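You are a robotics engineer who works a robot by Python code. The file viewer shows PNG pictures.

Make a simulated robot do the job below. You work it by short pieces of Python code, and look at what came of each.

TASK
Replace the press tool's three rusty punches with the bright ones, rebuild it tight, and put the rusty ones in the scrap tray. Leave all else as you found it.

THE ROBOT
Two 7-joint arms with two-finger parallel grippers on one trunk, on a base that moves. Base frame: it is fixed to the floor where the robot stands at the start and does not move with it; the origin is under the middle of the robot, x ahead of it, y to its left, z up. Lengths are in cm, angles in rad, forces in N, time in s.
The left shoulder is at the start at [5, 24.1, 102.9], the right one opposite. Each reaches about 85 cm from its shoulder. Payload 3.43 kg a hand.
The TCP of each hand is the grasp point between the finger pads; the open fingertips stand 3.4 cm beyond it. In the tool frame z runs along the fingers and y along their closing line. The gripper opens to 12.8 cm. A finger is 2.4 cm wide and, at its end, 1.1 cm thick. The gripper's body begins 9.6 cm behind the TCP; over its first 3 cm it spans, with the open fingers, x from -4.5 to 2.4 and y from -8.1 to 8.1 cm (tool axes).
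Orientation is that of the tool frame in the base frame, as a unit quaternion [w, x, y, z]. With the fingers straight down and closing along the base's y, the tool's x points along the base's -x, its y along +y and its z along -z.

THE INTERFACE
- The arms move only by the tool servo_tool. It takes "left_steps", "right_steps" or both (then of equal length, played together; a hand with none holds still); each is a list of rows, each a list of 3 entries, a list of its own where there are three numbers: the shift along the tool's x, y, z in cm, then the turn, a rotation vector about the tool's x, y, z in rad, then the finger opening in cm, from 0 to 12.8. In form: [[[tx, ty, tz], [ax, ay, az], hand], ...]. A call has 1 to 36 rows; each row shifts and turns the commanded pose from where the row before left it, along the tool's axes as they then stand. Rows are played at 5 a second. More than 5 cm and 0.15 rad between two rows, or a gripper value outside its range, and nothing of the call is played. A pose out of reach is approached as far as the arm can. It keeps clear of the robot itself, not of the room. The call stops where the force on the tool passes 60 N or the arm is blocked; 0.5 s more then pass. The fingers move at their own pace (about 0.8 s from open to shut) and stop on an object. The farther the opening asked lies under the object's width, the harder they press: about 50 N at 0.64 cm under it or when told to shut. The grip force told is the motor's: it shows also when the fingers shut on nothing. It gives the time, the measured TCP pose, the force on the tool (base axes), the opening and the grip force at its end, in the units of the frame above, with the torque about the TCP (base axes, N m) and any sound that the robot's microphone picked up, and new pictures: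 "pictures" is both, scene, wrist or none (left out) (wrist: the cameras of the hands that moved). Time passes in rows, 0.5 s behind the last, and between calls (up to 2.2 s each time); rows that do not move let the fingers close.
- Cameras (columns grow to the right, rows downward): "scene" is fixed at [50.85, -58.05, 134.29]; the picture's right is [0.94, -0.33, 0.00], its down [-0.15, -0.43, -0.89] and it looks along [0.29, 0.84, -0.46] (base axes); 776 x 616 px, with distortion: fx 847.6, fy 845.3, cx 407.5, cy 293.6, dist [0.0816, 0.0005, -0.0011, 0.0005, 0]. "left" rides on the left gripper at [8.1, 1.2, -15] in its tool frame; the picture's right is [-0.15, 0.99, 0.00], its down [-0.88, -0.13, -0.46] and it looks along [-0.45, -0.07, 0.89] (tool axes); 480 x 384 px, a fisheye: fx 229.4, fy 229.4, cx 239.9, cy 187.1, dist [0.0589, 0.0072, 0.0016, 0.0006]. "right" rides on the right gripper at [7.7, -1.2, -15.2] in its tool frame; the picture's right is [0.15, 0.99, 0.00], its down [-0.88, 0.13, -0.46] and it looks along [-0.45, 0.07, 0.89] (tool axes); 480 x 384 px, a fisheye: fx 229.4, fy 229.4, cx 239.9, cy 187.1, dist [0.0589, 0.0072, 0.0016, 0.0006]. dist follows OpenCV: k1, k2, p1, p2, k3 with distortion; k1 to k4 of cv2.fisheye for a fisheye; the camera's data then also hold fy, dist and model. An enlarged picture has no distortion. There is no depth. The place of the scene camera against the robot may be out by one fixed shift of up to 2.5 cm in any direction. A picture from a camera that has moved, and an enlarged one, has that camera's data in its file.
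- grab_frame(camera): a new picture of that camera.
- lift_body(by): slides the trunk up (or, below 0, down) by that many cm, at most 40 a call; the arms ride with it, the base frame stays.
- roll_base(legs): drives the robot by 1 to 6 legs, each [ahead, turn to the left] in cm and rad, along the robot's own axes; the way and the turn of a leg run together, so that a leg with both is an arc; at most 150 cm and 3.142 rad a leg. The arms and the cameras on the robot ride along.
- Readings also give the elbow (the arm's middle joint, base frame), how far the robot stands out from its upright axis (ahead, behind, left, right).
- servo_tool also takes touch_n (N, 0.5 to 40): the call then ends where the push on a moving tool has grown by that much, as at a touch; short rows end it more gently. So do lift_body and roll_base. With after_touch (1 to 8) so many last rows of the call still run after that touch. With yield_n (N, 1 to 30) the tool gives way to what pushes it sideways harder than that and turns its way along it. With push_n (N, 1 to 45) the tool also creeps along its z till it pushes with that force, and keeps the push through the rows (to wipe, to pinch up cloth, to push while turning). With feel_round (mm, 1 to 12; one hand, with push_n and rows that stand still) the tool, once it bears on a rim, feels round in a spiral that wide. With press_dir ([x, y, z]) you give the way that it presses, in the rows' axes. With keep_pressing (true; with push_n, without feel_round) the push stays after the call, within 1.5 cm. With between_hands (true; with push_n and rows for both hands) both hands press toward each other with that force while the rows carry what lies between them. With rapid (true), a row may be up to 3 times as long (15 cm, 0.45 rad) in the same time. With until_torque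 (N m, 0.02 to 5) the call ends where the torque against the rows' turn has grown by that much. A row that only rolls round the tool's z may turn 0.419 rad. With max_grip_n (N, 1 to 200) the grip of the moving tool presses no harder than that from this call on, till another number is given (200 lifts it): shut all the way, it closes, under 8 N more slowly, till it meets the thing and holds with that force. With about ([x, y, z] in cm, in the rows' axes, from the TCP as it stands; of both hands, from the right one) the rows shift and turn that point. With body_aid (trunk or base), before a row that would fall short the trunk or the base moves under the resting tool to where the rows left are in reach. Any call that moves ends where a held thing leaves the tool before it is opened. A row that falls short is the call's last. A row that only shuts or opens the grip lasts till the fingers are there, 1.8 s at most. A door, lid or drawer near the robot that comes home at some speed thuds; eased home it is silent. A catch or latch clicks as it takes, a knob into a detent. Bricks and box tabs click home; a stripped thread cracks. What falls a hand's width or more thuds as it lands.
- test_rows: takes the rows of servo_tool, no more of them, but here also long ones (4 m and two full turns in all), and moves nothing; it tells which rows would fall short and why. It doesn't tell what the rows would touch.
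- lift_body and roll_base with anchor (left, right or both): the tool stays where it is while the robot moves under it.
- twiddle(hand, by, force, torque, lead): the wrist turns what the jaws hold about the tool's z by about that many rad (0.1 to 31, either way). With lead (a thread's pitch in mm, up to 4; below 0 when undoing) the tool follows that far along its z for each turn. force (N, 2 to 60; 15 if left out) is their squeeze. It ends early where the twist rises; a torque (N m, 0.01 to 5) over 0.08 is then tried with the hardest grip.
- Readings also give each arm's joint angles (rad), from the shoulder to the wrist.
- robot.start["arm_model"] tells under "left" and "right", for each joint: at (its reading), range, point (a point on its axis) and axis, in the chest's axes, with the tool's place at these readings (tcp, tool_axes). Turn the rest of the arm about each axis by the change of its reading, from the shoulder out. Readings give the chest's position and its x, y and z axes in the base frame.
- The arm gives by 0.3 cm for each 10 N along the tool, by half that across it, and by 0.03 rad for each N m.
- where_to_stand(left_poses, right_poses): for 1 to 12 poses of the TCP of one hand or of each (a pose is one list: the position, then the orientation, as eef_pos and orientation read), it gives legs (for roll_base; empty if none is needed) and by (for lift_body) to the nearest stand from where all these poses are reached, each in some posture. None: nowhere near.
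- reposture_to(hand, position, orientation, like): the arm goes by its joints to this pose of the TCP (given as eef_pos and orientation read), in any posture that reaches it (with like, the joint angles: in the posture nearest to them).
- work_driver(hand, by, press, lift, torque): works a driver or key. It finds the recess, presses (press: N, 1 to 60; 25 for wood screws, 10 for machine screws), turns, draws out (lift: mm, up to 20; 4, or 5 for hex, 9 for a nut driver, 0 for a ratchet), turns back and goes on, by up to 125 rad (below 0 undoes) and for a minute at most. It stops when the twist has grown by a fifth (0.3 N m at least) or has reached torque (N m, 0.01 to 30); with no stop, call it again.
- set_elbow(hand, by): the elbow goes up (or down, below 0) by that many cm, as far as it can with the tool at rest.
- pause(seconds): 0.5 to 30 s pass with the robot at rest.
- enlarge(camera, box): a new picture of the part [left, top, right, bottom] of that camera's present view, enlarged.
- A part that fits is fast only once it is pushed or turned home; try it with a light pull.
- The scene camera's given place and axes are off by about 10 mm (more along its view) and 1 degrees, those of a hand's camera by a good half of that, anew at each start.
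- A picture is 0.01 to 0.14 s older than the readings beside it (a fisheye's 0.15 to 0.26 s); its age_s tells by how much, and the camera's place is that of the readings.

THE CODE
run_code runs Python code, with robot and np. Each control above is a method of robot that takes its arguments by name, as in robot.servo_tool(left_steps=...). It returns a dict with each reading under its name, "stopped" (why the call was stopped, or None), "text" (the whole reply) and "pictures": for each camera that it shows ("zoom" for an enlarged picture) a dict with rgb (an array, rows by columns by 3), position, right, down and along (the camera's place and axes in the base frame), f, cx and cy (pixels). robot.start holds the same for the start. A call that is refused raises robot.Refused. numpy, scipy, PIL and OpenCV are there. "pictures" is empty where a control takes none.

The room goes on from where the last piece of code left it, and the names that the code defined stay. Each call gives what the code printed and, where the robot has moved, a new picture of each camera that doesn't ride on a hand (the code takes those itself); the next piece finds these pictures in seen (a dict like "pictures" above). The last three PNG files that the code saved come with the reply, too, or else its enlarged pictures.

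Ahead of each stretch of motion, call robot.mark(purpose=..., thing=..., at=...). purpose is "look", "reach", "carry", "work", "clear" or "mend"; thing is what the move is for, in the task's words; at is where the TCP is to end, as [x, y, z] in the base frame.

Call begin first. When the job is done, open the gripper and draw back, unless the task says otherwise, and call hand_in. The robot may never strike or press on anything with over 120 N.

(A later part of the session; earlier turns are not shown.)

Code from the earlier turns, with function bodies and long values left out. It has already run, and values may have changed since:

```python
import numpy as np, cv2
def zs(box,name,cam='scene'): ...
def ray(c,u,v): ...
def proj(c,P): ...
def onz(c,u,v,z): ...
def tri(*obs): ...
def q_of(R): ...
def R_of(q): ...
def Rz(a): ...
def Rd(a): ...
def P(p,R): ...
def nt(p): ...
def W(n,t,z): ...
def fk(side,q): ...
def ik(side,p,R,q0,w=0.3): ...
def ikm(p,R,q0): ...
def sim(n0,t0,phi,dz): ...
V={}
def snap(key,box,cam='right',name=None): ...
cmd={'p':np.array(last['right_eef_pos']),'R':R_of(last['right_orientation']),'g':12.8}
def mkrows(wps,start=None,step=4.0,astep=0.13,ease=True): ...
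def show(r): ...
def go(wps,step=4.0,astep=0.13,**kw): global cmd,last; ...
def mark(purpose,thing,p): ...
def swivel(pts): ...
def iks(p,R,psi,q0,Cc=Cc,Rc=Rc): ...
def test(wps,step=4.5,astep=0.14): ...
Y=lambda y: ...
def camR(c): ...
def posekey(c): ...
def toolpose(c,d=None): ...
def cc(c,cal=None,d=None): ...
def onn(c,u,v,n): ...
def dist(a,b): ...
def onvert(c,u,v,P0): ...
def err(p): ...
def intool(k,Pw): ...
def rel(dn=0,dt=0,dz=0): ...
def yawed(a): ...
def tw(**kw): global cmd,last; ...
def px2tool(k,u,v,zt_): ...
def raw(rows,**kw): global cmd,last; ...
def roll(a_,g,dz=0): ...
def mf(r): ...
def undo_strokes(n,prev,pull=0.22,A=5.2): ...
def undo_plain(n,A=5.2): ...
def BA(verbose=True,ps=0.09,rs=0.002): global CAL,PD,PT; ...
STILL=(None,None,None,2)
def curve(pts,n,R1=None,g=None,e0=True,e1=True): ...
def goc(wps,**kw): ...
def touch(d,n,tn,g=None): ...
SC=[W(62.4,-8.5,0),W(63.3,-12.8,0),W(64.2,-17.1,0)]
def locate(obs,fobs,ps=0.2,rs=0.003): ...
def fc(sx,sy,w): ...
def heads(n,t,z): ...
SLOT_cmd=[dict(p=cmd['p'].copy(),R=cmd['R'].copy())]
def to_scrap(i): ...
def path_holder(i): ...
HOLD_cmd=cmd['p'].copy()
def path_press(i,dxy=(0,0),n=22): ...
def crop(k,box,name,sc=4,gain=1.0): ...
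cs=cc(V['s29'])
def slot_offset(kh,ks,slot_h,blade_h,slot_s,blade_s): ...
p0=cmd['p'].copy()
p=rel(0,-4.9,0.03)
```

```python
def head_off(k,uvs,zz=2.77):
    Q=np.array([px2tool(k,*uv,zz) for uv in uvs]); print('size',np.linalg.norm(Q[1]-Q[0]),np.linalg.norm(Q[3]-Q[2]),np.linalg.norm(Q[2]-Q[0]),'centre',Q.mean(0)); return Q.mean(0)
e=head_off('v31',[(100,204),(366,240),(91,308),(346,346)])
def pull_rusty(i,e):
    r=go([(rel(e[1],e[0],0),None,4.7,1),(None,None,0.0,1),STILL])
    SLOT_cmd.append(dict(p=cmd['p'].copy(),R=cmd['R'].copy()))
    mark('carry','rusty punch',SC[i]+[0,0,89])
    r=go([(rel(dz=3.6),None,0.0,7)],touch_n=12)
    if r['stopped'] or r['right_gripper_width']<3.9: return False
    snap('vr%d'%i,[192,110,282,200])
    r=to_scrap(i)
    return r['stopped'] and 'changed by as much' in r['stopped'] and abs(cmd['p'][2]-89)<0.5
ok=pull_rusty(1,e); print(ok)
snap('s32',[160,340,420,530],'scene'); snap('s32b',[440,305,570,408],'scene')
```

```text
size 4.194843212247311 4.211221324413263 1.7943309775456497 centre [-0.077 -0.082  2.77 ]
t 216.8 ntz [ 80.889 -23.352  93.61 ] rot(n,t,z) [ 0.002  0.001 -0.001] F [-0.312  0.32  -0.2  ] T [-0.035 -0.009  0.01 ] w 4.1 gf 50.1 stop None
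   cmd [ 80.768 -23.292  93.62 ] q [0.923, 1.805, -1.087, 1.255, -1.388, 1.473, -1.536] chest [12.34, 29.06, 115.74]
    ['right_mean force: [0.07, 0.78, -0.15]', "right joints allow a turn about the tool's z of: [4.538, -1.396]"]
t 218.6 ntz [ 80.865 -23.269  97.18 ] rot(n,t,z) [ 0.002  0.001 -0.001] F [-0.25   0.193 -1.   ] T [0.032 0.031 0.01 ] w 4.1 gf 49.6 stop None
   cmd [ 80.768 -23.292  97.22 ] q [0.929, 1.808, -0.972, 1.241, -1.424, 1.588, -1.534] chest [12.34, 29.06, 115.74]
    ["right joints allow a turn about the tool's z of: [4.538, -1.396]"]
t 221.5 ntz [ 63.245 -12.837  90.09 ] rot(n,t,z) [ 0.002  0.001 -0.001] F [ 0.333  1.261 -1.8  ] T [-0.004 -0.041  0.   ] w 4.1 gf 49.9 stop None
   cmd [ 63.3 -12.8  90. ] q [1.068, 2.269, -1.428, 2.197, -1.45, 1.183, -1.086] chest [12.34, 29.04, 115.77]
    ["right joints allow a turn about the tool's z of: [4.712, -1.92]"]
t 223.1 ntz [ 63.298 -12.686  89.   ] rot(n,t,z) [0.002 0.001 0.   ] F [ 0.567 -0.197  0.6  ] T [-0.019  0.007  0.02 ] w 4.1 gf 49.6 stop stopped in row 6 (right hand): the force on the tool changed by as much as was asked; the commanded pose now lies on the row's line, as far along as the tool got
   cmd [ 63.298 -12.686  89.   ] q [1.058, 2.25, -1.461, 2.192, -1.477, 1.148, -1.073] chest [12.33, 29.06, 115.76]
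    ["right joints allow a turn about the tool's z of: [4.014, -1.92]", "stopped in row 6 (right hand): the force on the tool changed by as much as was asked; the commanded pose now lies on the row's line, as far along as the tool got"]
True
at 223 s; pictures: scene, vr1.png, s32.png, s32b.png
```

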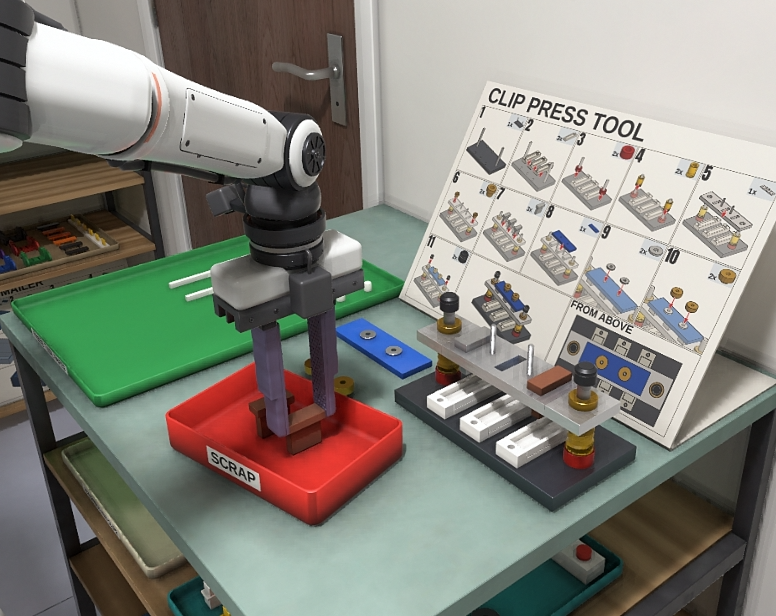

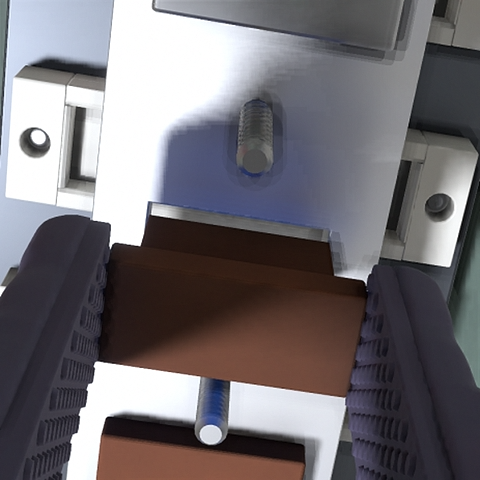

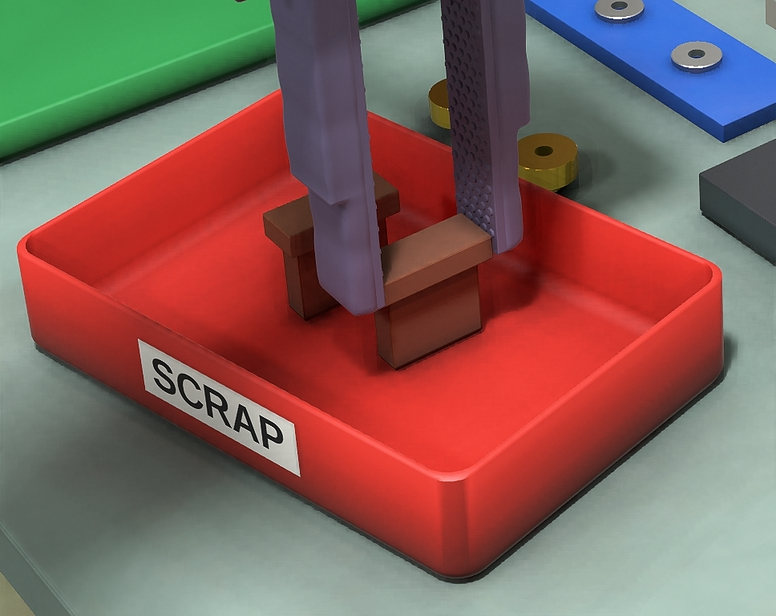

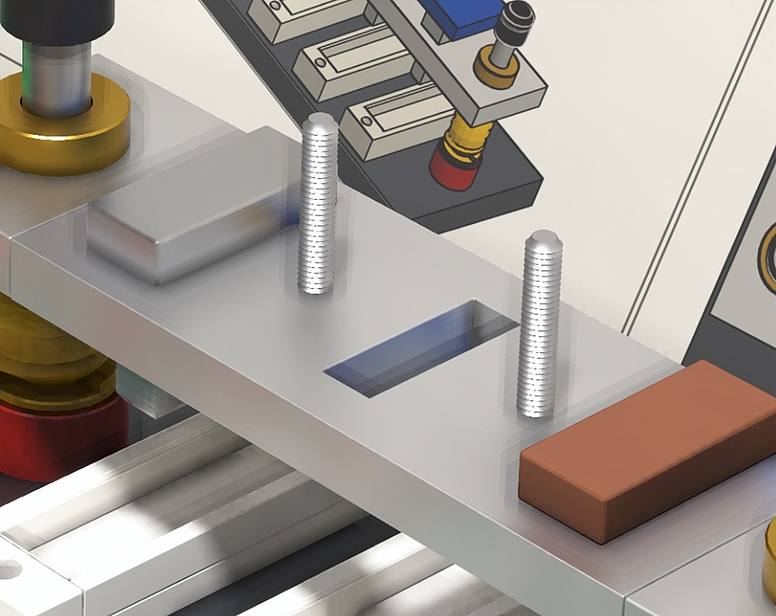

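```python
def to_holder(i):
    mark('clear','rusty punch',rel(dz=3))
    r=go([(None,None,5.4,1)])
    tg=HOLD_cmd+W(-0.02,0.07+4.49*i,0.1); s=nt(cmd['p'])
    wps=curve([rel(dz=3.2),W(s[0]+5,s[1]+8,94.5),W(80,12,94.5),tg+W(-0.5,-1.5,3.6),tg+[0,0,1.8],tg],23+i,g=5.4)+[STILL]
    rows,_=mkrows(wps,step=4.9,astep=.149); t_=robot.test_rows(right_steps=rows)['text']; print(len(rows),t_)
    if 'every row' in t_:
        mark('reach','bright punch',tg)
        return goc(wps)
r=to_holder(1)
snap('v33',[192,110,282,200]); snap('s33',[235,175,365,278],'scene')
```

```text
t 223.8 ntz [ 63.263 -12.726  89.   ] rot(n,t,z) [0.002 0.001 0.   ] F [0.423 0.912 0.6  ] T [-0.019  0.007  0.01 ] w 5.41 gf 0.0 stop None
   cmd [ 63.3 -12.8  89. ] q [1.058, 2.251, -1.461, 2.192, -1.475, 1.148, -1.075] chest [12.34, 29.06, 115.77]
    ['right_mean force: [0.25, -0.38, 0.15]', "right joints allow a turn about the tool's z of: [4.014, -1.92]"]
26 every row is in reach
t 229.1 ntz [88.014 27.471 89.27 ] rot(n,t,z) [0.002 0.001 0.   ] F [ 0.657 -0.546 -0.6  ] T [-0.044  0.026  0.   ] w 5.41 gf 0.0 stop None
   cmd [87.84  27.413 89.43 ] q [1.262, 0.614, -1.051, 1.066, -1.958, 1.731, -0.66] chest [12.19, 29.24, 115.8]
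    ['right_mean force: [-0.46, -0.02, 0.06]', "right joints allow a turn about the tool's z of: [3.84, -2.269]"]
at 229 s; pictures: scene, v33.png, s33.png
```

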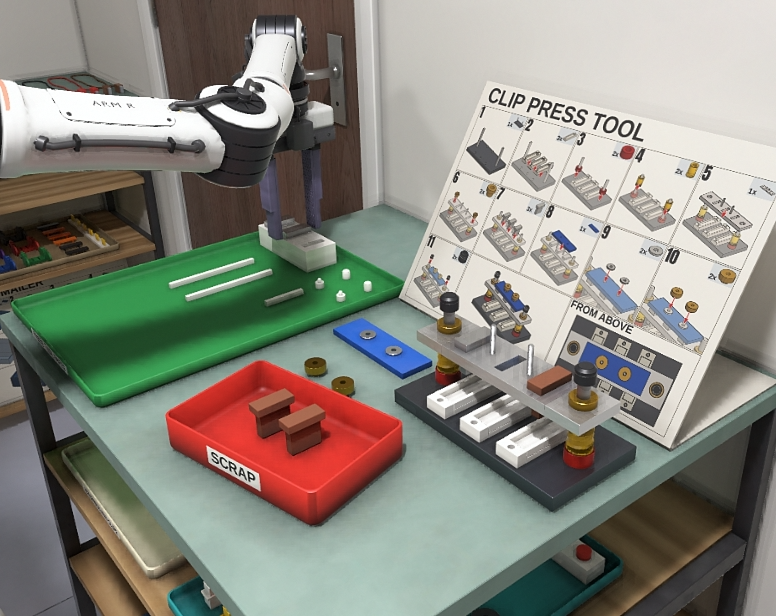

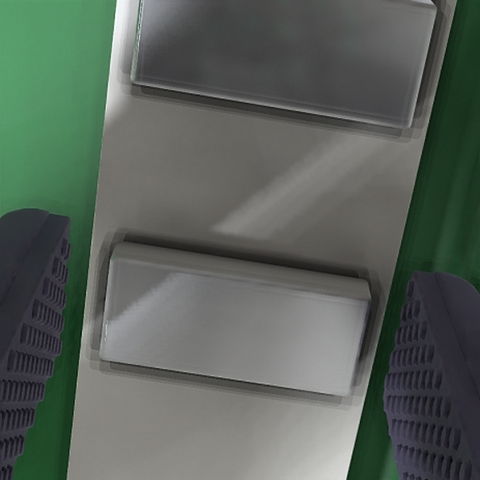

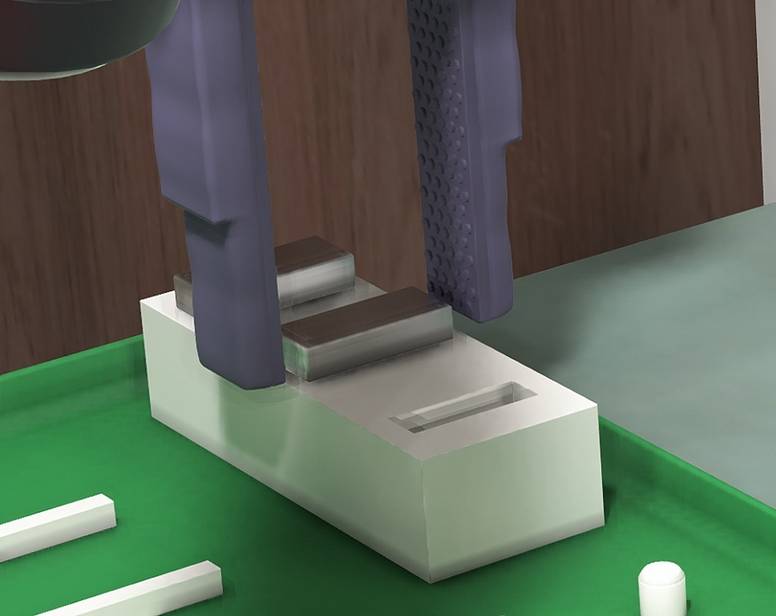

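```python
def head_meas(kh,ks,hh,sh,fo,zhead=86.3):
    cs=cc(V[ks]); Ws={j:onz(cs,*uv,zhead) for j,uv in sh.items()}
    tp,tR,d=locate([(kh,Ws[j],*hh[j]) for j in Ws],[(ks,fc(sx,sy,w),u,v) for sx,sy,w,u,v in fo])
    return head_off(kh,hh,tp[2]-zhead)
e=head_meas('v33','s33',[(109,258),(371,300),(100,361),(351,397)],{2:(307,349),3:(453,307),1:(413,286)},[(-1,1,5.4,479,323),(-1,-1,5.4,286,382)])
def take_bright(i,e):
    p=rel(e[1],e[0],-(e[2]-2.77))
    mark('reach','bright punch',p)
    r=go([(p,None,4.8,2),(None,None,0.0,1),STILL])
    print('grip at',nt(p))
    mark('carry','bright punch',SLOT_cmd[i]['p'])
    r=go([(rel(dz=3.8),None,0.0,7)],touch_n=12)
    if r['stopped'] or r['right_gripper_width']<3.9: return None
    wps,tg=path_press(i,(0,0),23+i)
    rows,_=mkrows(wps,step=4.9,astep=.149); t_=robot.test_rows(right_steps=rows)['text']; print(len(rows),t_)
    if 'every row' in t_: return goc(wps)
if np.abs(e[:2]).max()<0.4 and abs(e[2]-2.9)<0.4:
    r=take_bright(1,e)
    snap('v34',[192,110,282,200]); snap('s34',[455,305,585,408],'scene')
```

```text
tool [88.079 27.488 89.127] rot [ 0.001 -0.003 -0.004] res [ 2.3 -1.2 -1.7  2.1 -0.2 -0.5  2.  -0.  -0.5  0.2]
size 4.199473002515015 4.18578789215558 1.795006386368341 centre [-0.088  0.031  2.827]
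t 230.7 ntz [88.064 27.432 89.23 ] rot(n,t,z) [0.002 0.001 0.   ] F [0.201 0.883 2.9  ] T [-0.015  0.079 -0.01 ] w 4.1 gf 49.5 stop None
   cmd [87.871 27.326 89.373] q [1.26, 0.618, -1.051, 1.07, -1.957, 1.731, -0.658] chest [12.17, 29.23, 115.8]
    ['right_mean force: [0.81, -0.37, 1.93]', "right joints allow a turn about the tool's z of: [3.84, -2.269]"]
grip at [87.871 27.326 89.373]
t 232.6 ntz [87.864 27.375 93.14 ] rot(n,t,z) [ 0.003 -0.    -0.002] F [-0.201 -0.883 -1.8  ] T [0.016 0.016 0.04 ] w 4.1 gf 49.9 stop None
   cmd [87.871 27.326 93.173] q [1.326, 0.62, -1.04, 1.08, -1.936, 1.803, -0.649] chest [12.19, 29.24, 115.8]
    ["right joints allow a turn about the tool's z of: [3.665, -2.269]"]
26 every row is in reach
t 237.9 ntz [ 80.813 -23.145  97.18 ] rot(n,t,z) [ 0.003 -0.    -0.001] F [-0.735 -0.591 -1.7  ] T [ 0.006 -0.013  0.01 ] w 4.1 gf 49.9 stop None
   cmd [ 80.768 -23.292  97.12 ] q [1.023, 1.798, -1.037, 1.25, -1.457, 1.604, -1.529] chest [12.19, 29.23, 115.81]
    ['right_mean force: [-0.26, -0.26, -1.75]', "right joints allow a turn about the tool's z of: [4.538, -1.396]"]
at 238 s; pictures: scene, v34.png, s34.png
```

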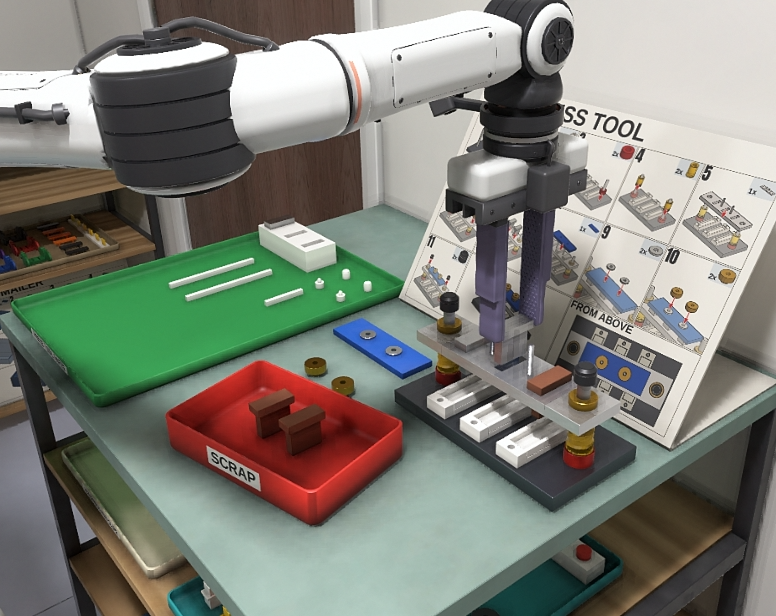

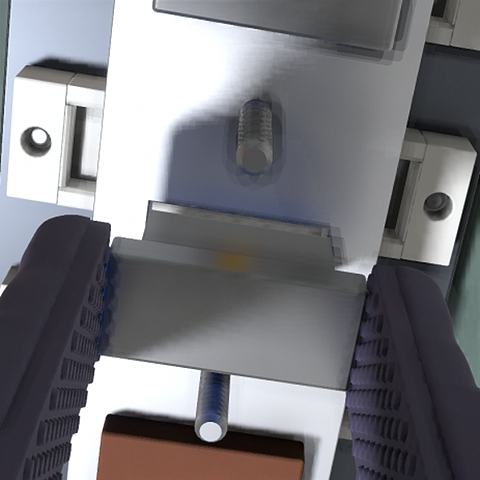

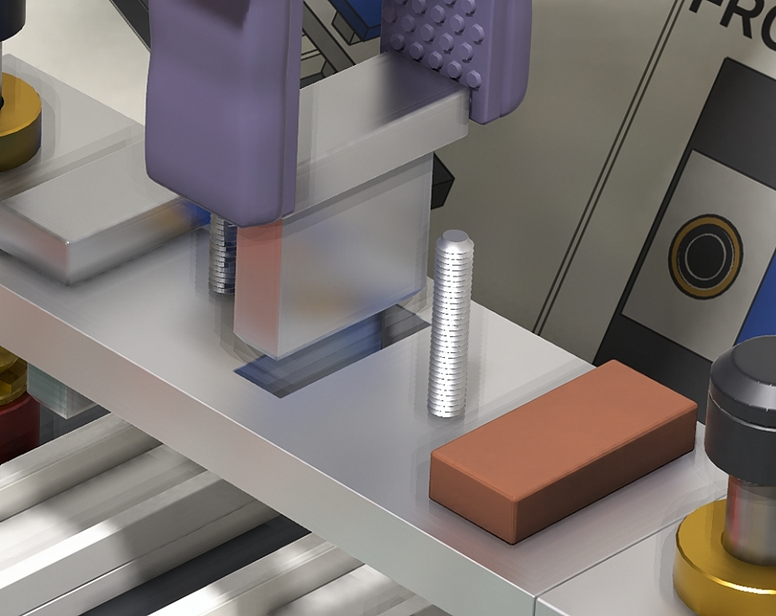

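```python
crop('v34',[125,175,365,295],'a.png'); crop('s34',[210,270,450,420],'c.png')
```

```text
at 238 s; pictures: a.png, c.png
```

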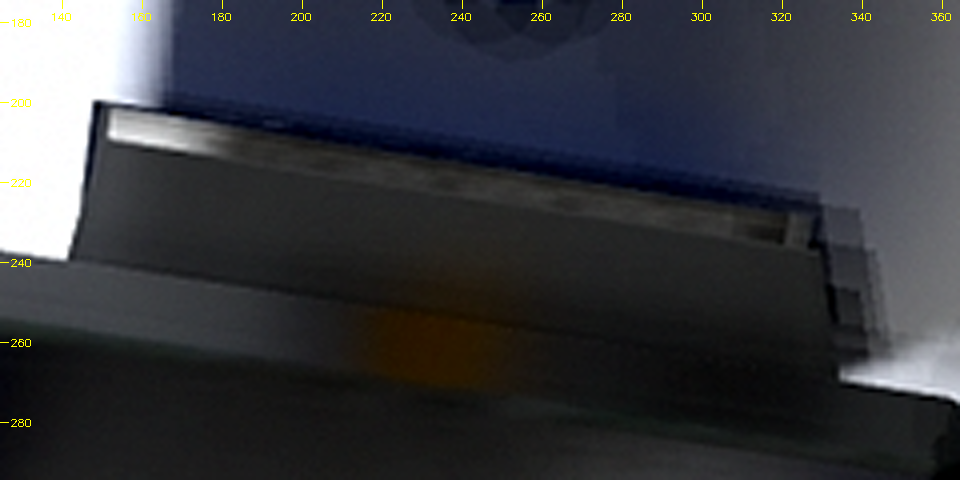

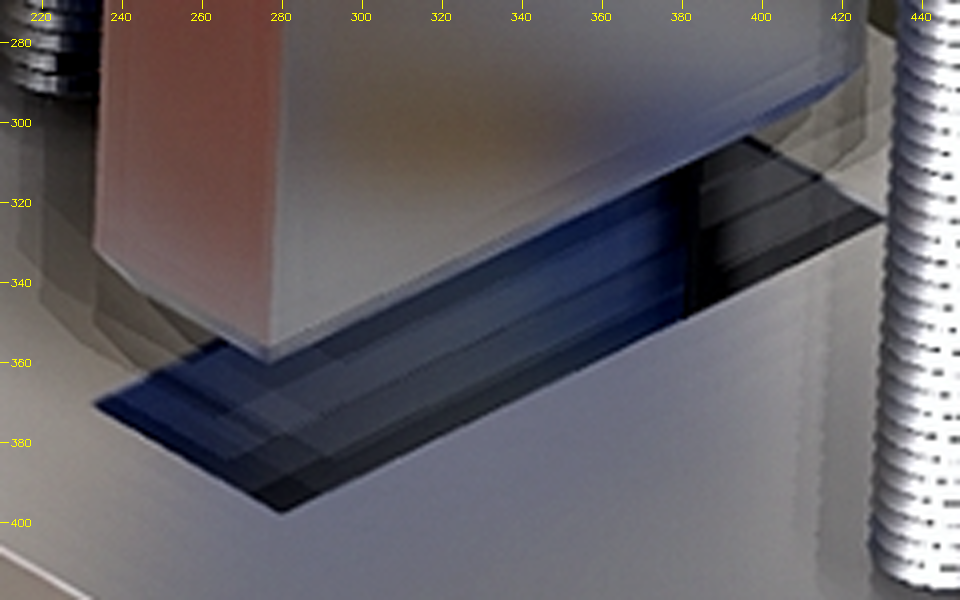

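```python
o=slot_offset('v34','s34',[(147.7,199.3),(329,227.5)],[(147,208.5),(331,237)],(232.5,370.3),(233,331))
def insert(i,o):
    mark('carry','bright punch',SLOT_cmd[i]['p'])
    p0=cmd['p'].copy()
    r=go([(rel(-o[0],-0.05-o[1],-0.15),None,0.0,1)])
    r=touch(np.array([0,0,-(o[2]+3.0)]),15,4.0)
    print('went down',p0[2]-cmd['p'][2],'expected',o[2]+2.76)
    return r
if abs(o[0])<0.2 and abs(o[1])<0.25:
    r=insert(1,o)
    snap('v35',[192,120,282,210]); snap('s35',[455,305,585,408],'scene')
```

```text
slot [ 79.072 -22.816  90.04 ] [ 82.594 -22.821  90.04 ] blade [ 79.109 -22.767  90.744] [ 82.588 -22.776  90.744] [0.007785816833491644, 0.007785816833519436]
blade - slot (n,t,z) [0.015 0.047 0.704] yaw -0.0014085429527291836
t 238.6 ntz [ 80.76  -23.328  96.96 ] rot(n,t,z) [ 0.003 -0.    -0.001] F [-0.132 -0.378 -1.5  ] T [0.013 0.006 0.01 ] w 4.1 gf 49.7 stop None
   cmd [ 80.753 -23.389  96.97 ] q [1.021, 1.801, -1.047, 1.25, -1.452, 1.595, -1.532] chest [12.2, 29.23, 115.81]
    ["right joints allow a turn about the tool's z of: [4.538, -1.396]"]
t 242.2 ntz [ 80.77 -23.3   93.56] rot(n,t,z) [ 0.003 -0.    -0.001] F [-0.411  0.037  1.1  ] T [0.    0.032 0.05 ] w 4.1 gf 49.8 stop stopped in row 15 (right hand): the force on the tool changed by as much as was asked; the commanded pose now lies on the row's line, as far along as the tool got
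   cmd [ 80.77 -23.3   93.56] q [1.056, 1.794, -1.175, 1.258, -1.433, 1.501, -1.532] chest [12.18, 29.24, 115.84]
    ["right joints allow a turn about the tool's z of: [4.538, -1.396]", "stopped in row 15 (right hand): the force on the tool changed by as much as was asked; the commanded pose now lies on the row's line, as far along as the tool got"]
went down 3.559999999999988 expected 3.4640585618651674
at 242 s; pictures: scene, v35.png, s35.png
```

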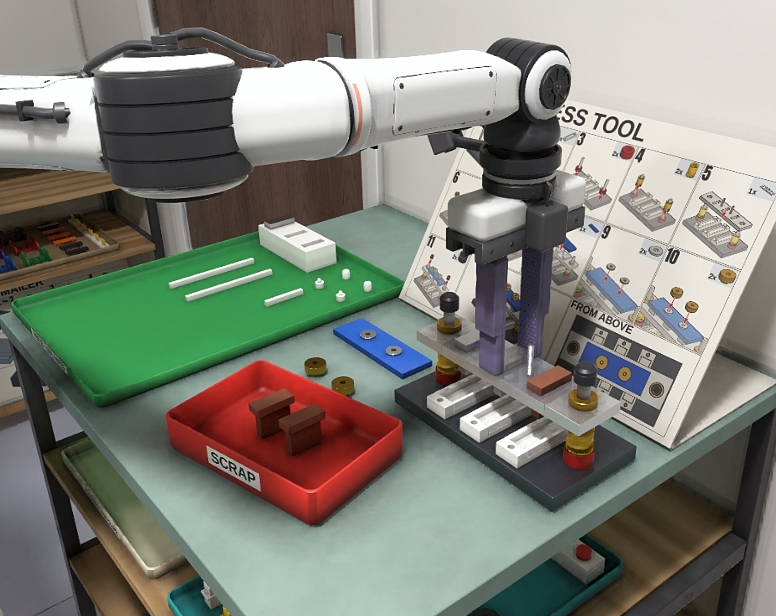

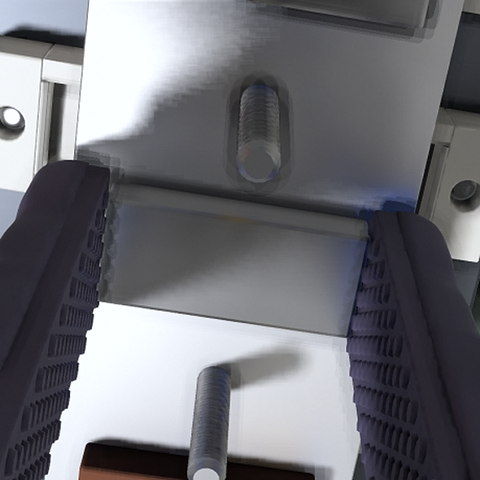

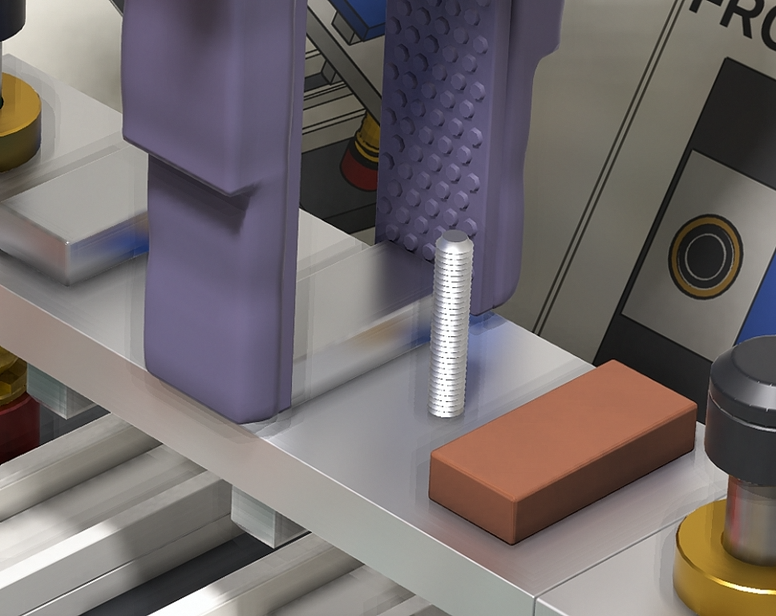

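```python
mark('clear','bright punch',cmd['p'])
r=go([(None,None,5.5,1)])
p=rel(0.02,-4.9,0.03)
mark('reach','rusty punch',p)
r=goc([(rel(0,-0.6,0.5),None,5.5),(rel(0,-2.5,0.8),None,5.5),(rel(0,-4.4,0.5),None,5.5),(p,None,5.2),STILL])
snap('v36',[192,120,282,210]); snap('s36',[480,315,610,418],'scene')
```

```text
t 242.9 ntz [ 80.77 -23.3   93.56] rot(n,t,z) [ 0.002  0.001 -0.001] F [ 0.6   -0.103 -0.3  ] T [ 0.006 -0.013  0.   ] w 5.53 gf 0.0 stop None
   cmd [ 80.753 -23.389  93.56 ] q [1.056, 1.794, -1.175, 1.258, -1.433, 1.501, -1.532] chest [12.19, 29.24, 115.85]
    ['right_mean force: [-0.33, 0.26, 0.01]', "right joints allow a turn about the tool's z of: [4.538, -1.396]"]
t 244.2 ntz [ 80.71  -28.309  93.58 ] rot(n,t,z) [ 0.004 -0.002 -0.002] F [-0.345  0.226  0.   ] T [ 0.013  0.006 -0.03 ] w 5.17 gf 0.0 stop None
   cmd [ 80.773 -28.289  93.59 ] q [1.042, 1.775, -1.182, 1.065, -1.412, 1.506, -1.709] chest [12.18, 29.24, 115.85]
    ['right_mean force: [-0.04, 0.47, -0.5]', "right joints allow a turn about the tool's z of: [4.712, -1.222]"]
at 244 s; pictures: scene, v36.png, s36.png
```

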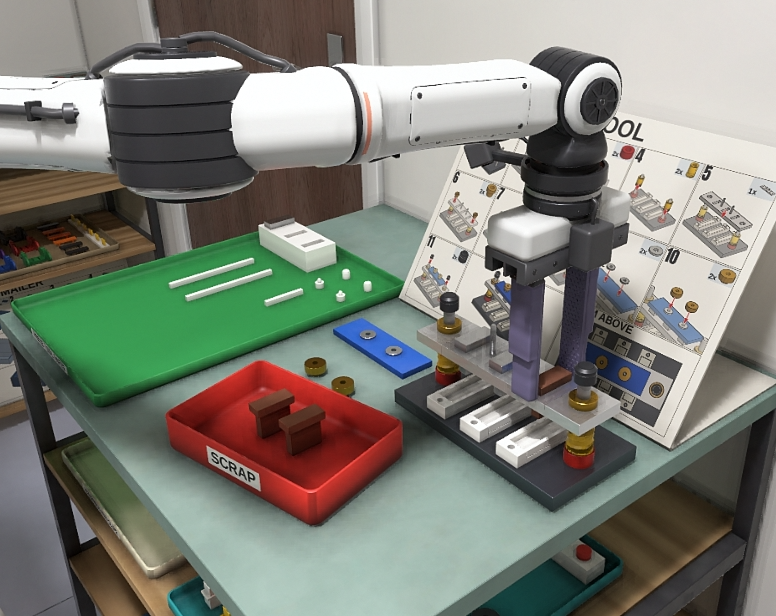

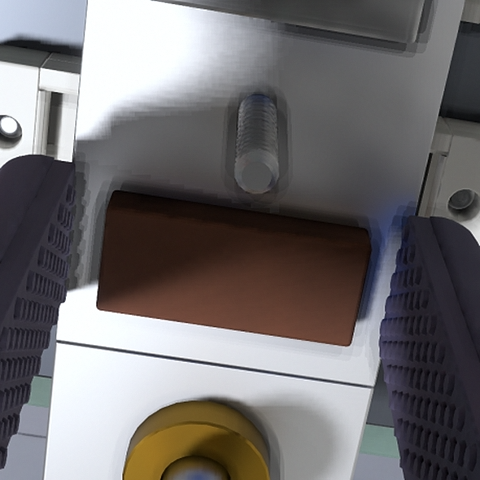

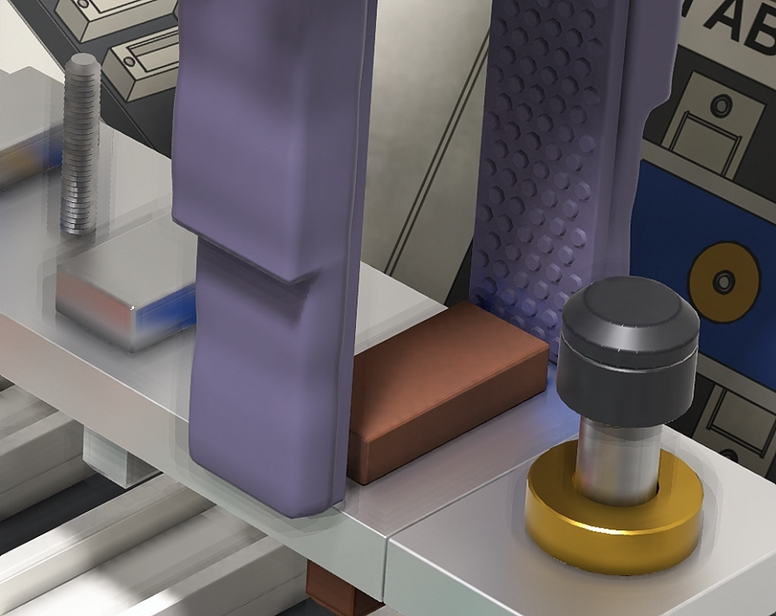

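```python
e=head_off('v36',[(105,205),(371,241),(96,309),(351,347)])
ok=pull_rusty(2,e); print(ok)
snap('s37',[160,340,420,530],'scene'); snap('s37b',[480,315,610,418],'scene')
```

```text
size 4.19746642494308 4.214096841708514 1.7952665208127008 centre [-0.081 -0.     2.77 ]
t 245.8 ntz [ 80.851 -28.389  93.51 ] rot(n,t,z) [ 0.006 -0.001 -0.002] F [-0.132 -0.378  0.5  ] T [ 0.007  0.019 -0.01 ] w 4.1 gf 50.0 stop None
   cmd [ 80.772 -28.37   93.59 ] q [1.042, 1.77, -1.178, 1.058, -1.415, 1.508, -1.712] chest [12.19, 29.24, 115.85]
    ['right_mean force: [0.11, -0.04, 0.28]', "right joints allow a turn about the tool's z of: [4.712, -1.222]"]
t 247.6 ntz [ 80.784 -28.398  97.17 ] rot(n,t,z) [ 0.001 -0.002 -0.001] F [ 0.057 -0.444 -0.5  ] T [-0.013 -0.006  0.   ] w 4.1 gf 49.7 stop None
   cmd [ 80.772 -28.37   97.19 ] q [1.047, 1.775, -1.054, 1.049, -1.482, 1.623, -1.71] chest [12.19, 29.23, 115.85]
    ["right joints allow a turn about the tool's z of: [4.712, -1.222]"]
t 250.4 ntz [ 64.276 -17.177  89.94 ] rot(n,t,z) [ 0.001 -0.002 -0.001] F [ 0.201  0.883 -1.3  ] T [ 0.006 -0.013 -0.01 ] w 4.1 gf 50.0 stop None
   cmd [ 64.2 -17.1  90. ] q [1.18, 2.272, -1.511, 2.056, -1.454, 1.239, -1.244] chest [12.2, 29.23, 115.81]
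    ["right joints allow a turn about the tool's z of: [5.411, -1.745]"]
t 252.0 ntz [ 64.174 -17.194  88.92 ] rot(n,t,z) [ 0.001 -0.002 -0.001] F [-0.086  0.665  0.5  ] T [-0.006  0.013  0.   ] w 4.1 gf 50.0 stop stopped in row 5 (right hand): the force on the tool changed by as much as was asked; the commanded pose now lies on the row's line, as far along as the tool got
   cmd [ 64.174 -17.194  88.92 ] q [1.175, 2.264, -1.541, 2.056, -1.47, 1.21, -1.237] chest [12.18, 29.24, 115.81]
    ["right joints allow a turn about the tool's z of: [4.189, -1.745]", "stopped in row 5 (right hand): the force on the tool changed by as much as was asked; the commanded pose now lies on the row's line, as far along as the tool got"]
True
at 252 s; pictures: scene, vr2.png, s37.png, s37b.png
```

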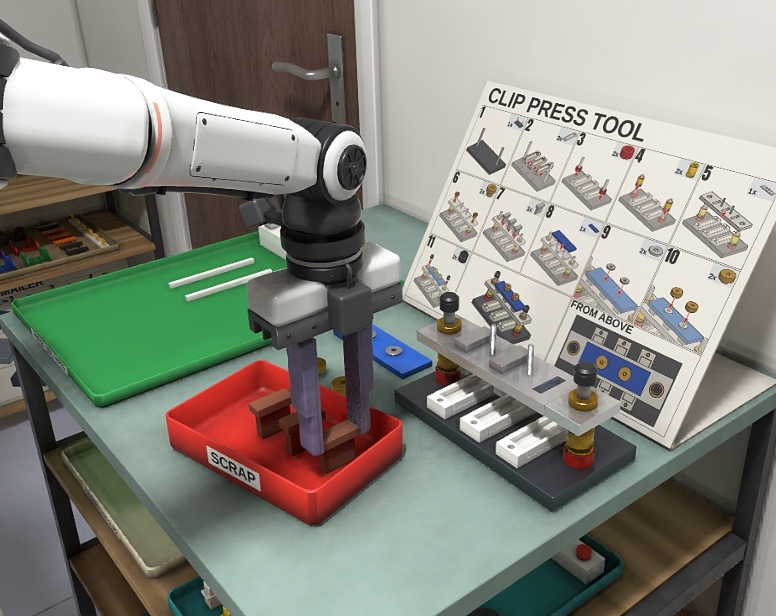

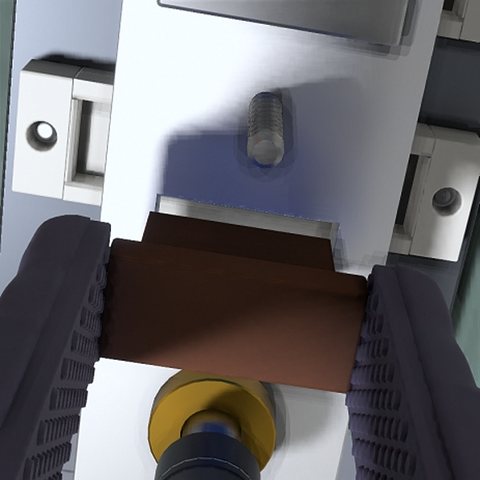

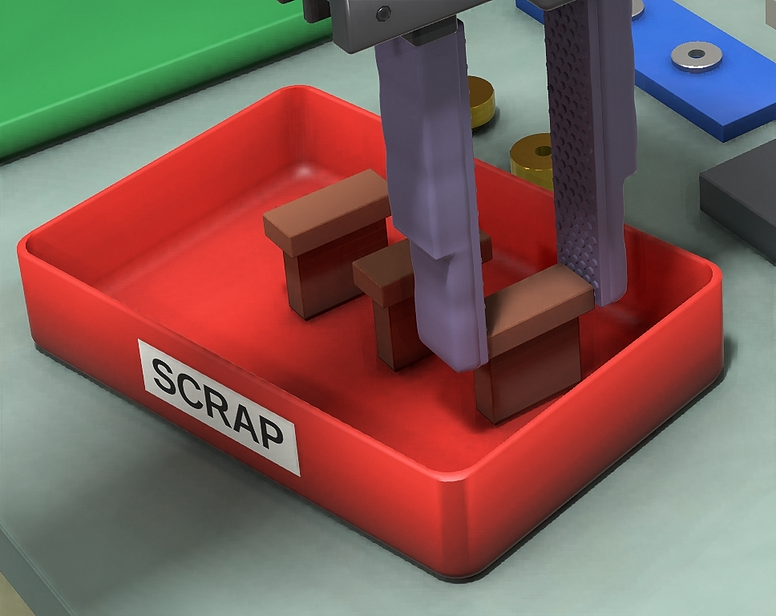

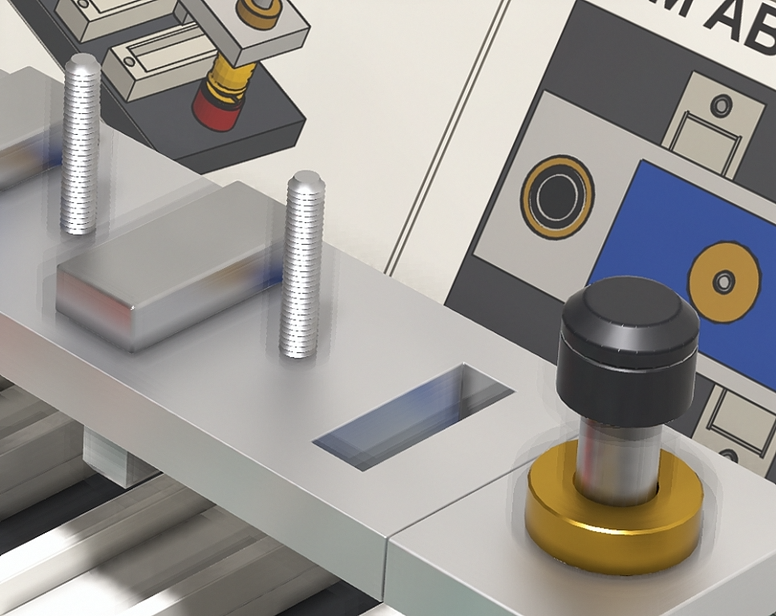

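```python
r=to_holder(2)
snap('v38',[192,110,282,200]); snap('s38',[225,170,355,273],'scene')
```

```text
t 252.8 ntz [ 64.174 -17.194  88.92 ] rot(n,t,z) [ 0.001 -0.002 -0.001] F [-0.538 -0.024 -0.1  ] T [ 0.006 -0.044 -0.03 ] w 5.41 gf 0.0 stop None
   cmd [ 64.2  -17.1   88.92] q [1.175, 2.264, -1.541, 2.056, -1.47, 1.21, -1.237] chest [12.19, 29.24, 115.81]
    ['right_mean force: [0.35, 0.0, 0.2]', "right joints allow a turn about the tool's z of: [4.189, -1.745]"]
27 every row is in reach
t 258.3 ntz [88.03  31.775 89.42 ] rot(n,t,z) [ 0.001 -0.002 -0.001] F [-0.299  1.269  0.3  ] T [-0.025  0.019  0.02 ] w 5.41 gf 0.0 stop None
   cmd [87.84  31.903 89.43 ] q [1.349, 0.496, -1.168, 0.922, -1.906, 1.679, -0.648] chest [12.18, 29.23, 115.75]
    ['right_mean force: [-0.2, -0.02, 0.0]', "right joints allow a turn about the tool's z of: [3.665, -2.269]"]
at 258 s; pictures: scene, v38.png, s38.png
```

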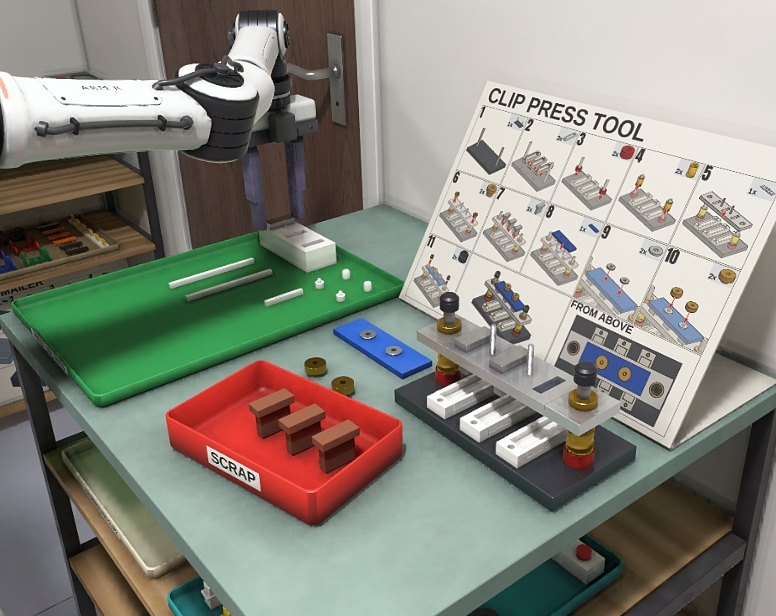

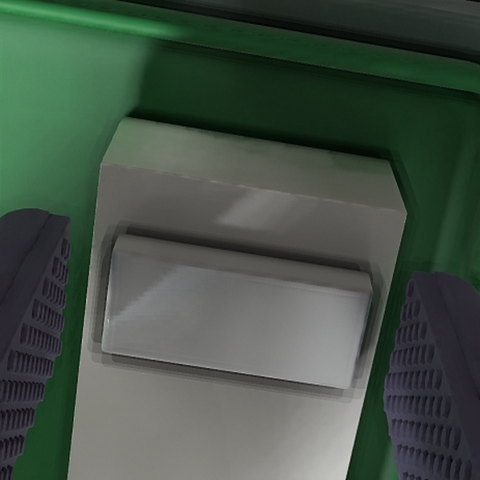

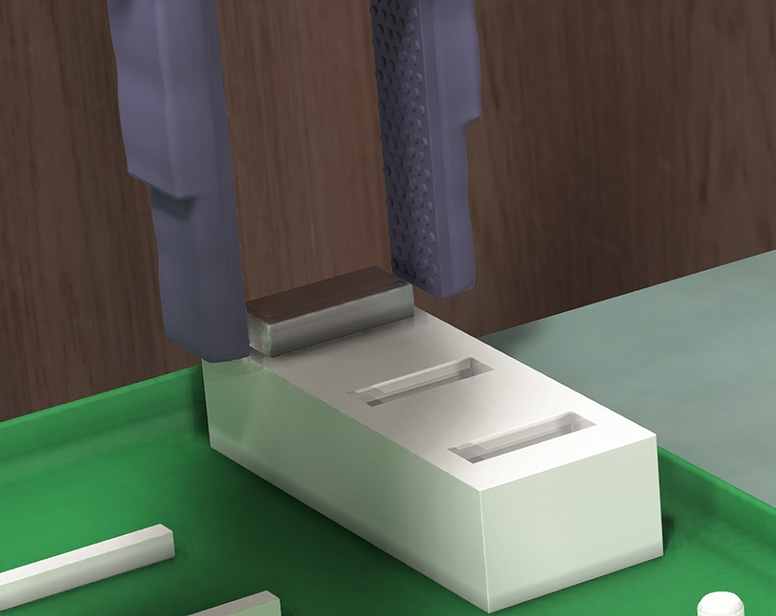

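```python
e=head_meas('v38','s38',[(112,250),(373,291),(101,352),(351,389)],{2:(270,325),3:(413,285),1:(376,266)},[(-1,1,5.4,440,297),(-1,-1,5.4,249,357)])
e[2]-=0.05
SLOT_cmd[2]['p']=SLOT_cmd[2]['p']+W(0.04,0,0)
if np.abs(e[:2]).max()<0.4 and abs(e[2]-2.9)<0.4:
    r=take_bright(2,e)
    snap('v39',[192,110,282,200]); snap('s39',[480,315,610,418],'scene')
    crop('v39',[125,175,365,295],'a.png'); crop('s39',[290,340,530,490],'c.png')
```

```text
tool [88.064 31.85  89.215] rot [ 0.002 -0.005 -0.003] res [ 4.1 -1.4 -0.3 -0.1 -2.6  2.2  3.   1.4  0.9 -0.6]
size 4.187765927564704 4.177652661731098 1.7787668359032631 centre [0.026 0.036 2.915]
t 259.9 ntz [88.057 31.914 89.49 ] rot(n,t,z) [ 0.001 -0.002 -0.001] F [ 0.6   -0.103  0.   ] T [ 0.022  0.003 -0.02 ] w 4.09 gf 50.2 stop None
   cmd [87.876 31.93  89.335] q [1.349, 0.492, -1.169, 0.915, -1.906, 1.679, -0.649] chest [12.19, 29.24, 115.75]
    ['right_mean force: [0.08, 0.12, 0.2]', "right joints allow a turn about the tool's z of: [3.665, -2.269]"]
grip at [87.876 31.93  89.335]
t 261.8 ntz [88.095 31.689 93.29 ] rot(n,t,z) [ 0.001 -0.002 -0.001] F [ 0.271 -1.047 -2.   ] T [0.022 0.003 0.01 ] w 4.09 gf 50.4 stop None
   cmd [87.876 31.93  93.135] q [1.415, 0.492, -1.161, 0.918, -1.888, 1.745, -0.644] chest [12.19, 29.24, 115.75]
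    ["right joints allow a turn about the tool's z of: [3.665, -2.269]"]
27 every row is in reach
t 267.5 ntz [ 80.886 -28.349  97.12 ] rot(n,t,z) [-0.004 -0.001 -0.001] F [-0.234 -0.977 -1.2  ] T [ 0.003 -0.022  0.02 ] w 4.09 gf 50.2 stop None
   cmd [ 80.812 -28.37   97.09 ] q [1.037, 1.775, -1.033, 1.054, -1.492, 1.63, -1.702] chest [12.17, 29.15, 115.58]
    ['right_mean force: [-0.02, -0.18, -1.76]', "right joints allow a turn about the tool's z of: [4.712, -1.222]"]
at 268 s; pictures: scene, s39.png, a.png, c.png
```

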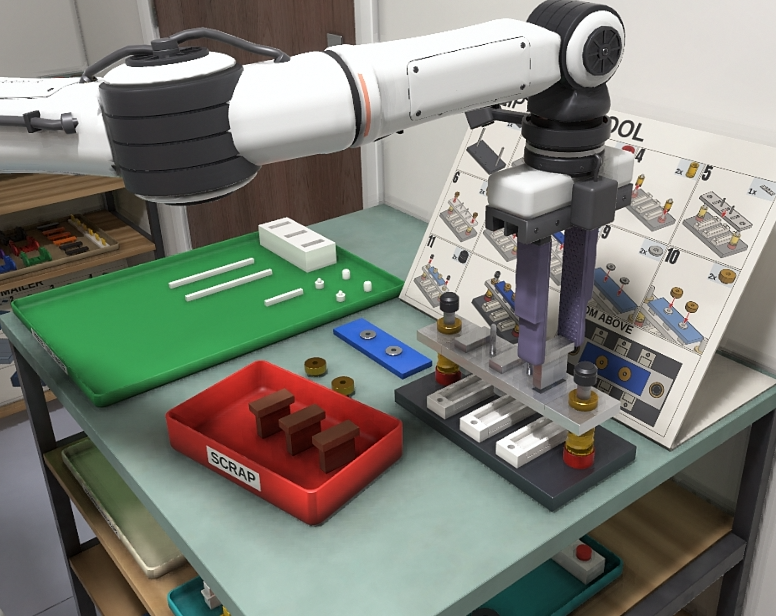

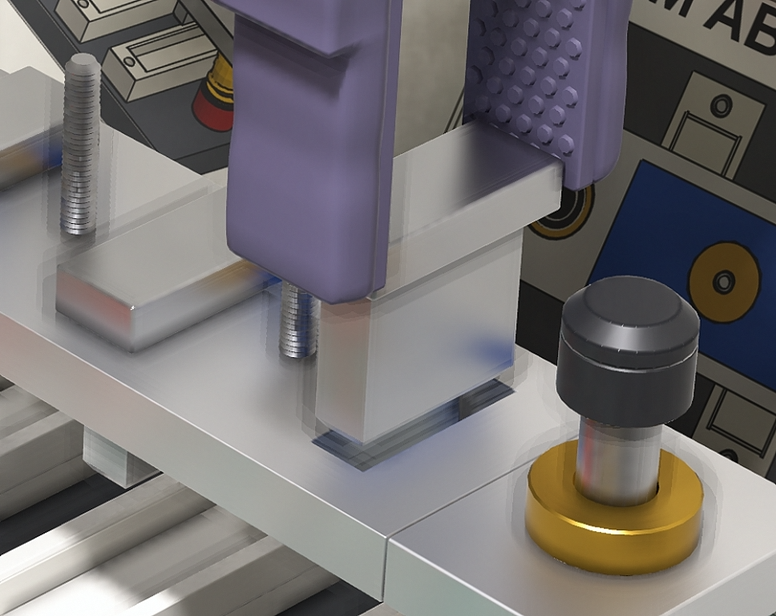

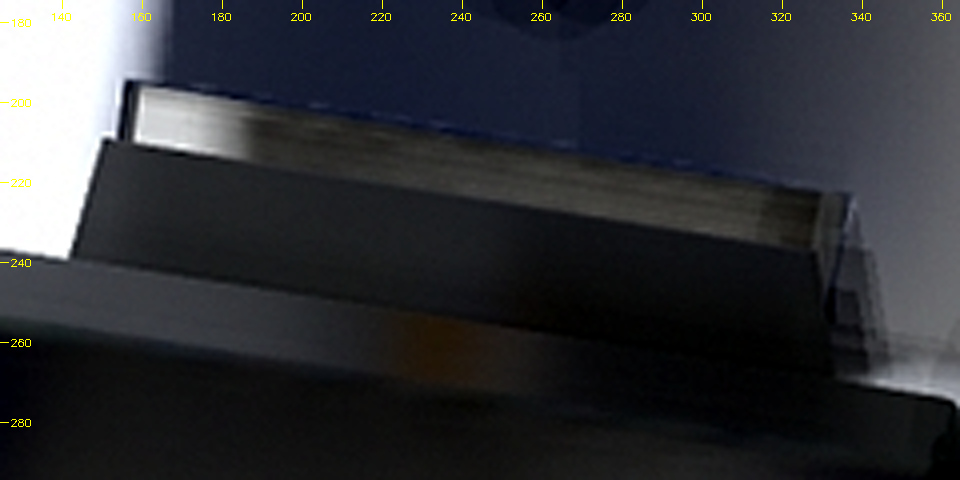

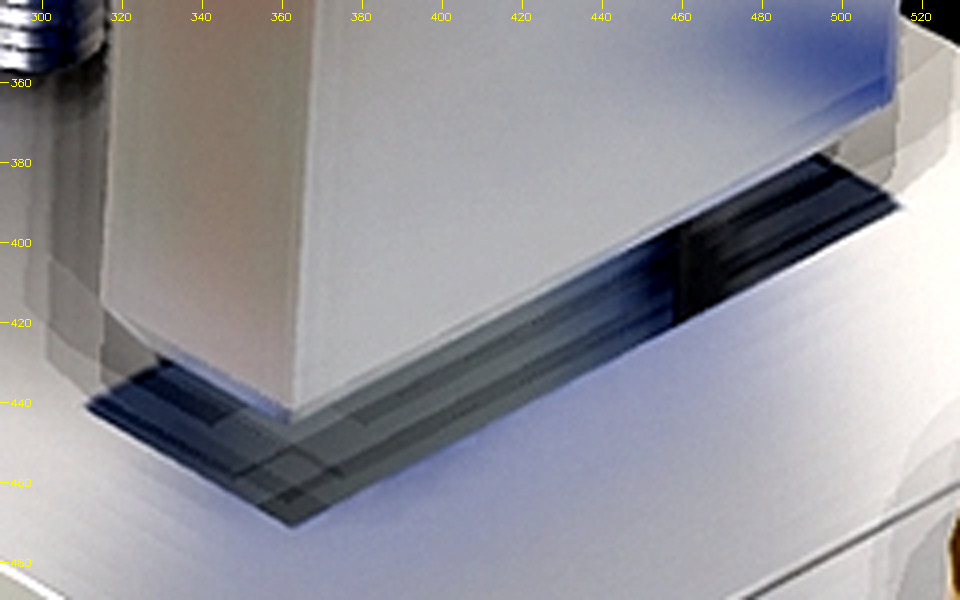

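```python
o=slot_offset('v39','s39',[(155.5,194),(337,222.5)],[(150.5,209),(328,237)],(310.5,441),(315,415))
if abs(o[0])<0.25 and abs(o[1])<0.25:
    mark('carry','bright punch',SLOT_cmd[2]['p'])
    p0=cmd['p'].copy()
    r=go([(rel(-o[0],-0.05-o[1],0),None,0.0,1)])
    r=touch(np.array([0,0,-(o[2]+3.2)]),16,4.0)
    print('went down',p0[2]-cmd['p'][2],'expected',o[2]+2.8)
    snap('v40',[192,120,282,210]); snap('s40',[480,315,610,418],'scene')
```

```text
slot [ 79.085 -27.792  90.04 ] [ 82.596 -27.8    90.04 ] blade [ 79.041 -27.907  90.594] [ 82.417 -27.931  90.594] [0.014256370887647352, 0.014256370887661221]
blade - slot (n,t,z) [-0.111 -0.123  0.554] yaw -0.0046819608055323056
t 267.9 ntz [ 80.815 -28.25   97.11 ] rot(n,t,z) [-0.004 -0.001 -0.001] F [ 0.283 -0.099 -1.2  ] T [ 0.028 -0.01   0.03 ] w 4.09 gf 49.8 stop None
   cmd [ 80.924 -28.297  97.09 ] q [1.037, 1.772, -1.033, 1.054, -1.492, 1.63, -1.702] chest [12.17, 29.15, 115.58]
    ["right joints allow a turn about the tool's z of: [4.712, -1.222]"]
t 271.9 ntz [ 80.816 -28.398  93.79 ] rot(n,t,z) [ 0.001 -0.004 -0.004] F [0.296 0.85  0.2  ] T [ 0.041  0.028 -0.02 ] w 4.09 gf 50.1 stop stopped in row 16 (right hand): the force on the tool changed by as much as was asked; the commanded pose now lies on the row's line, as far along as the tool got
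   cmd [ 80.816 -28.398  93.79 ] q [1.012, 1.775, -1.143, 1.061, -1.415, 1.515, -1.709] chest [12.14, 29.16, 115.57]
    ["right joints allow a turn about the tool's z of: [4.712, -1.222]", "stopped in row 16 (right hand): the force on the tool changed by as much as was asked; the commanded pose now lies on the row's line, as far along as the tool got"]
went down 3.2999999999999687 expected 3.354181273053231
at 272 s; pictures: scene, v40.png, s40.png
```

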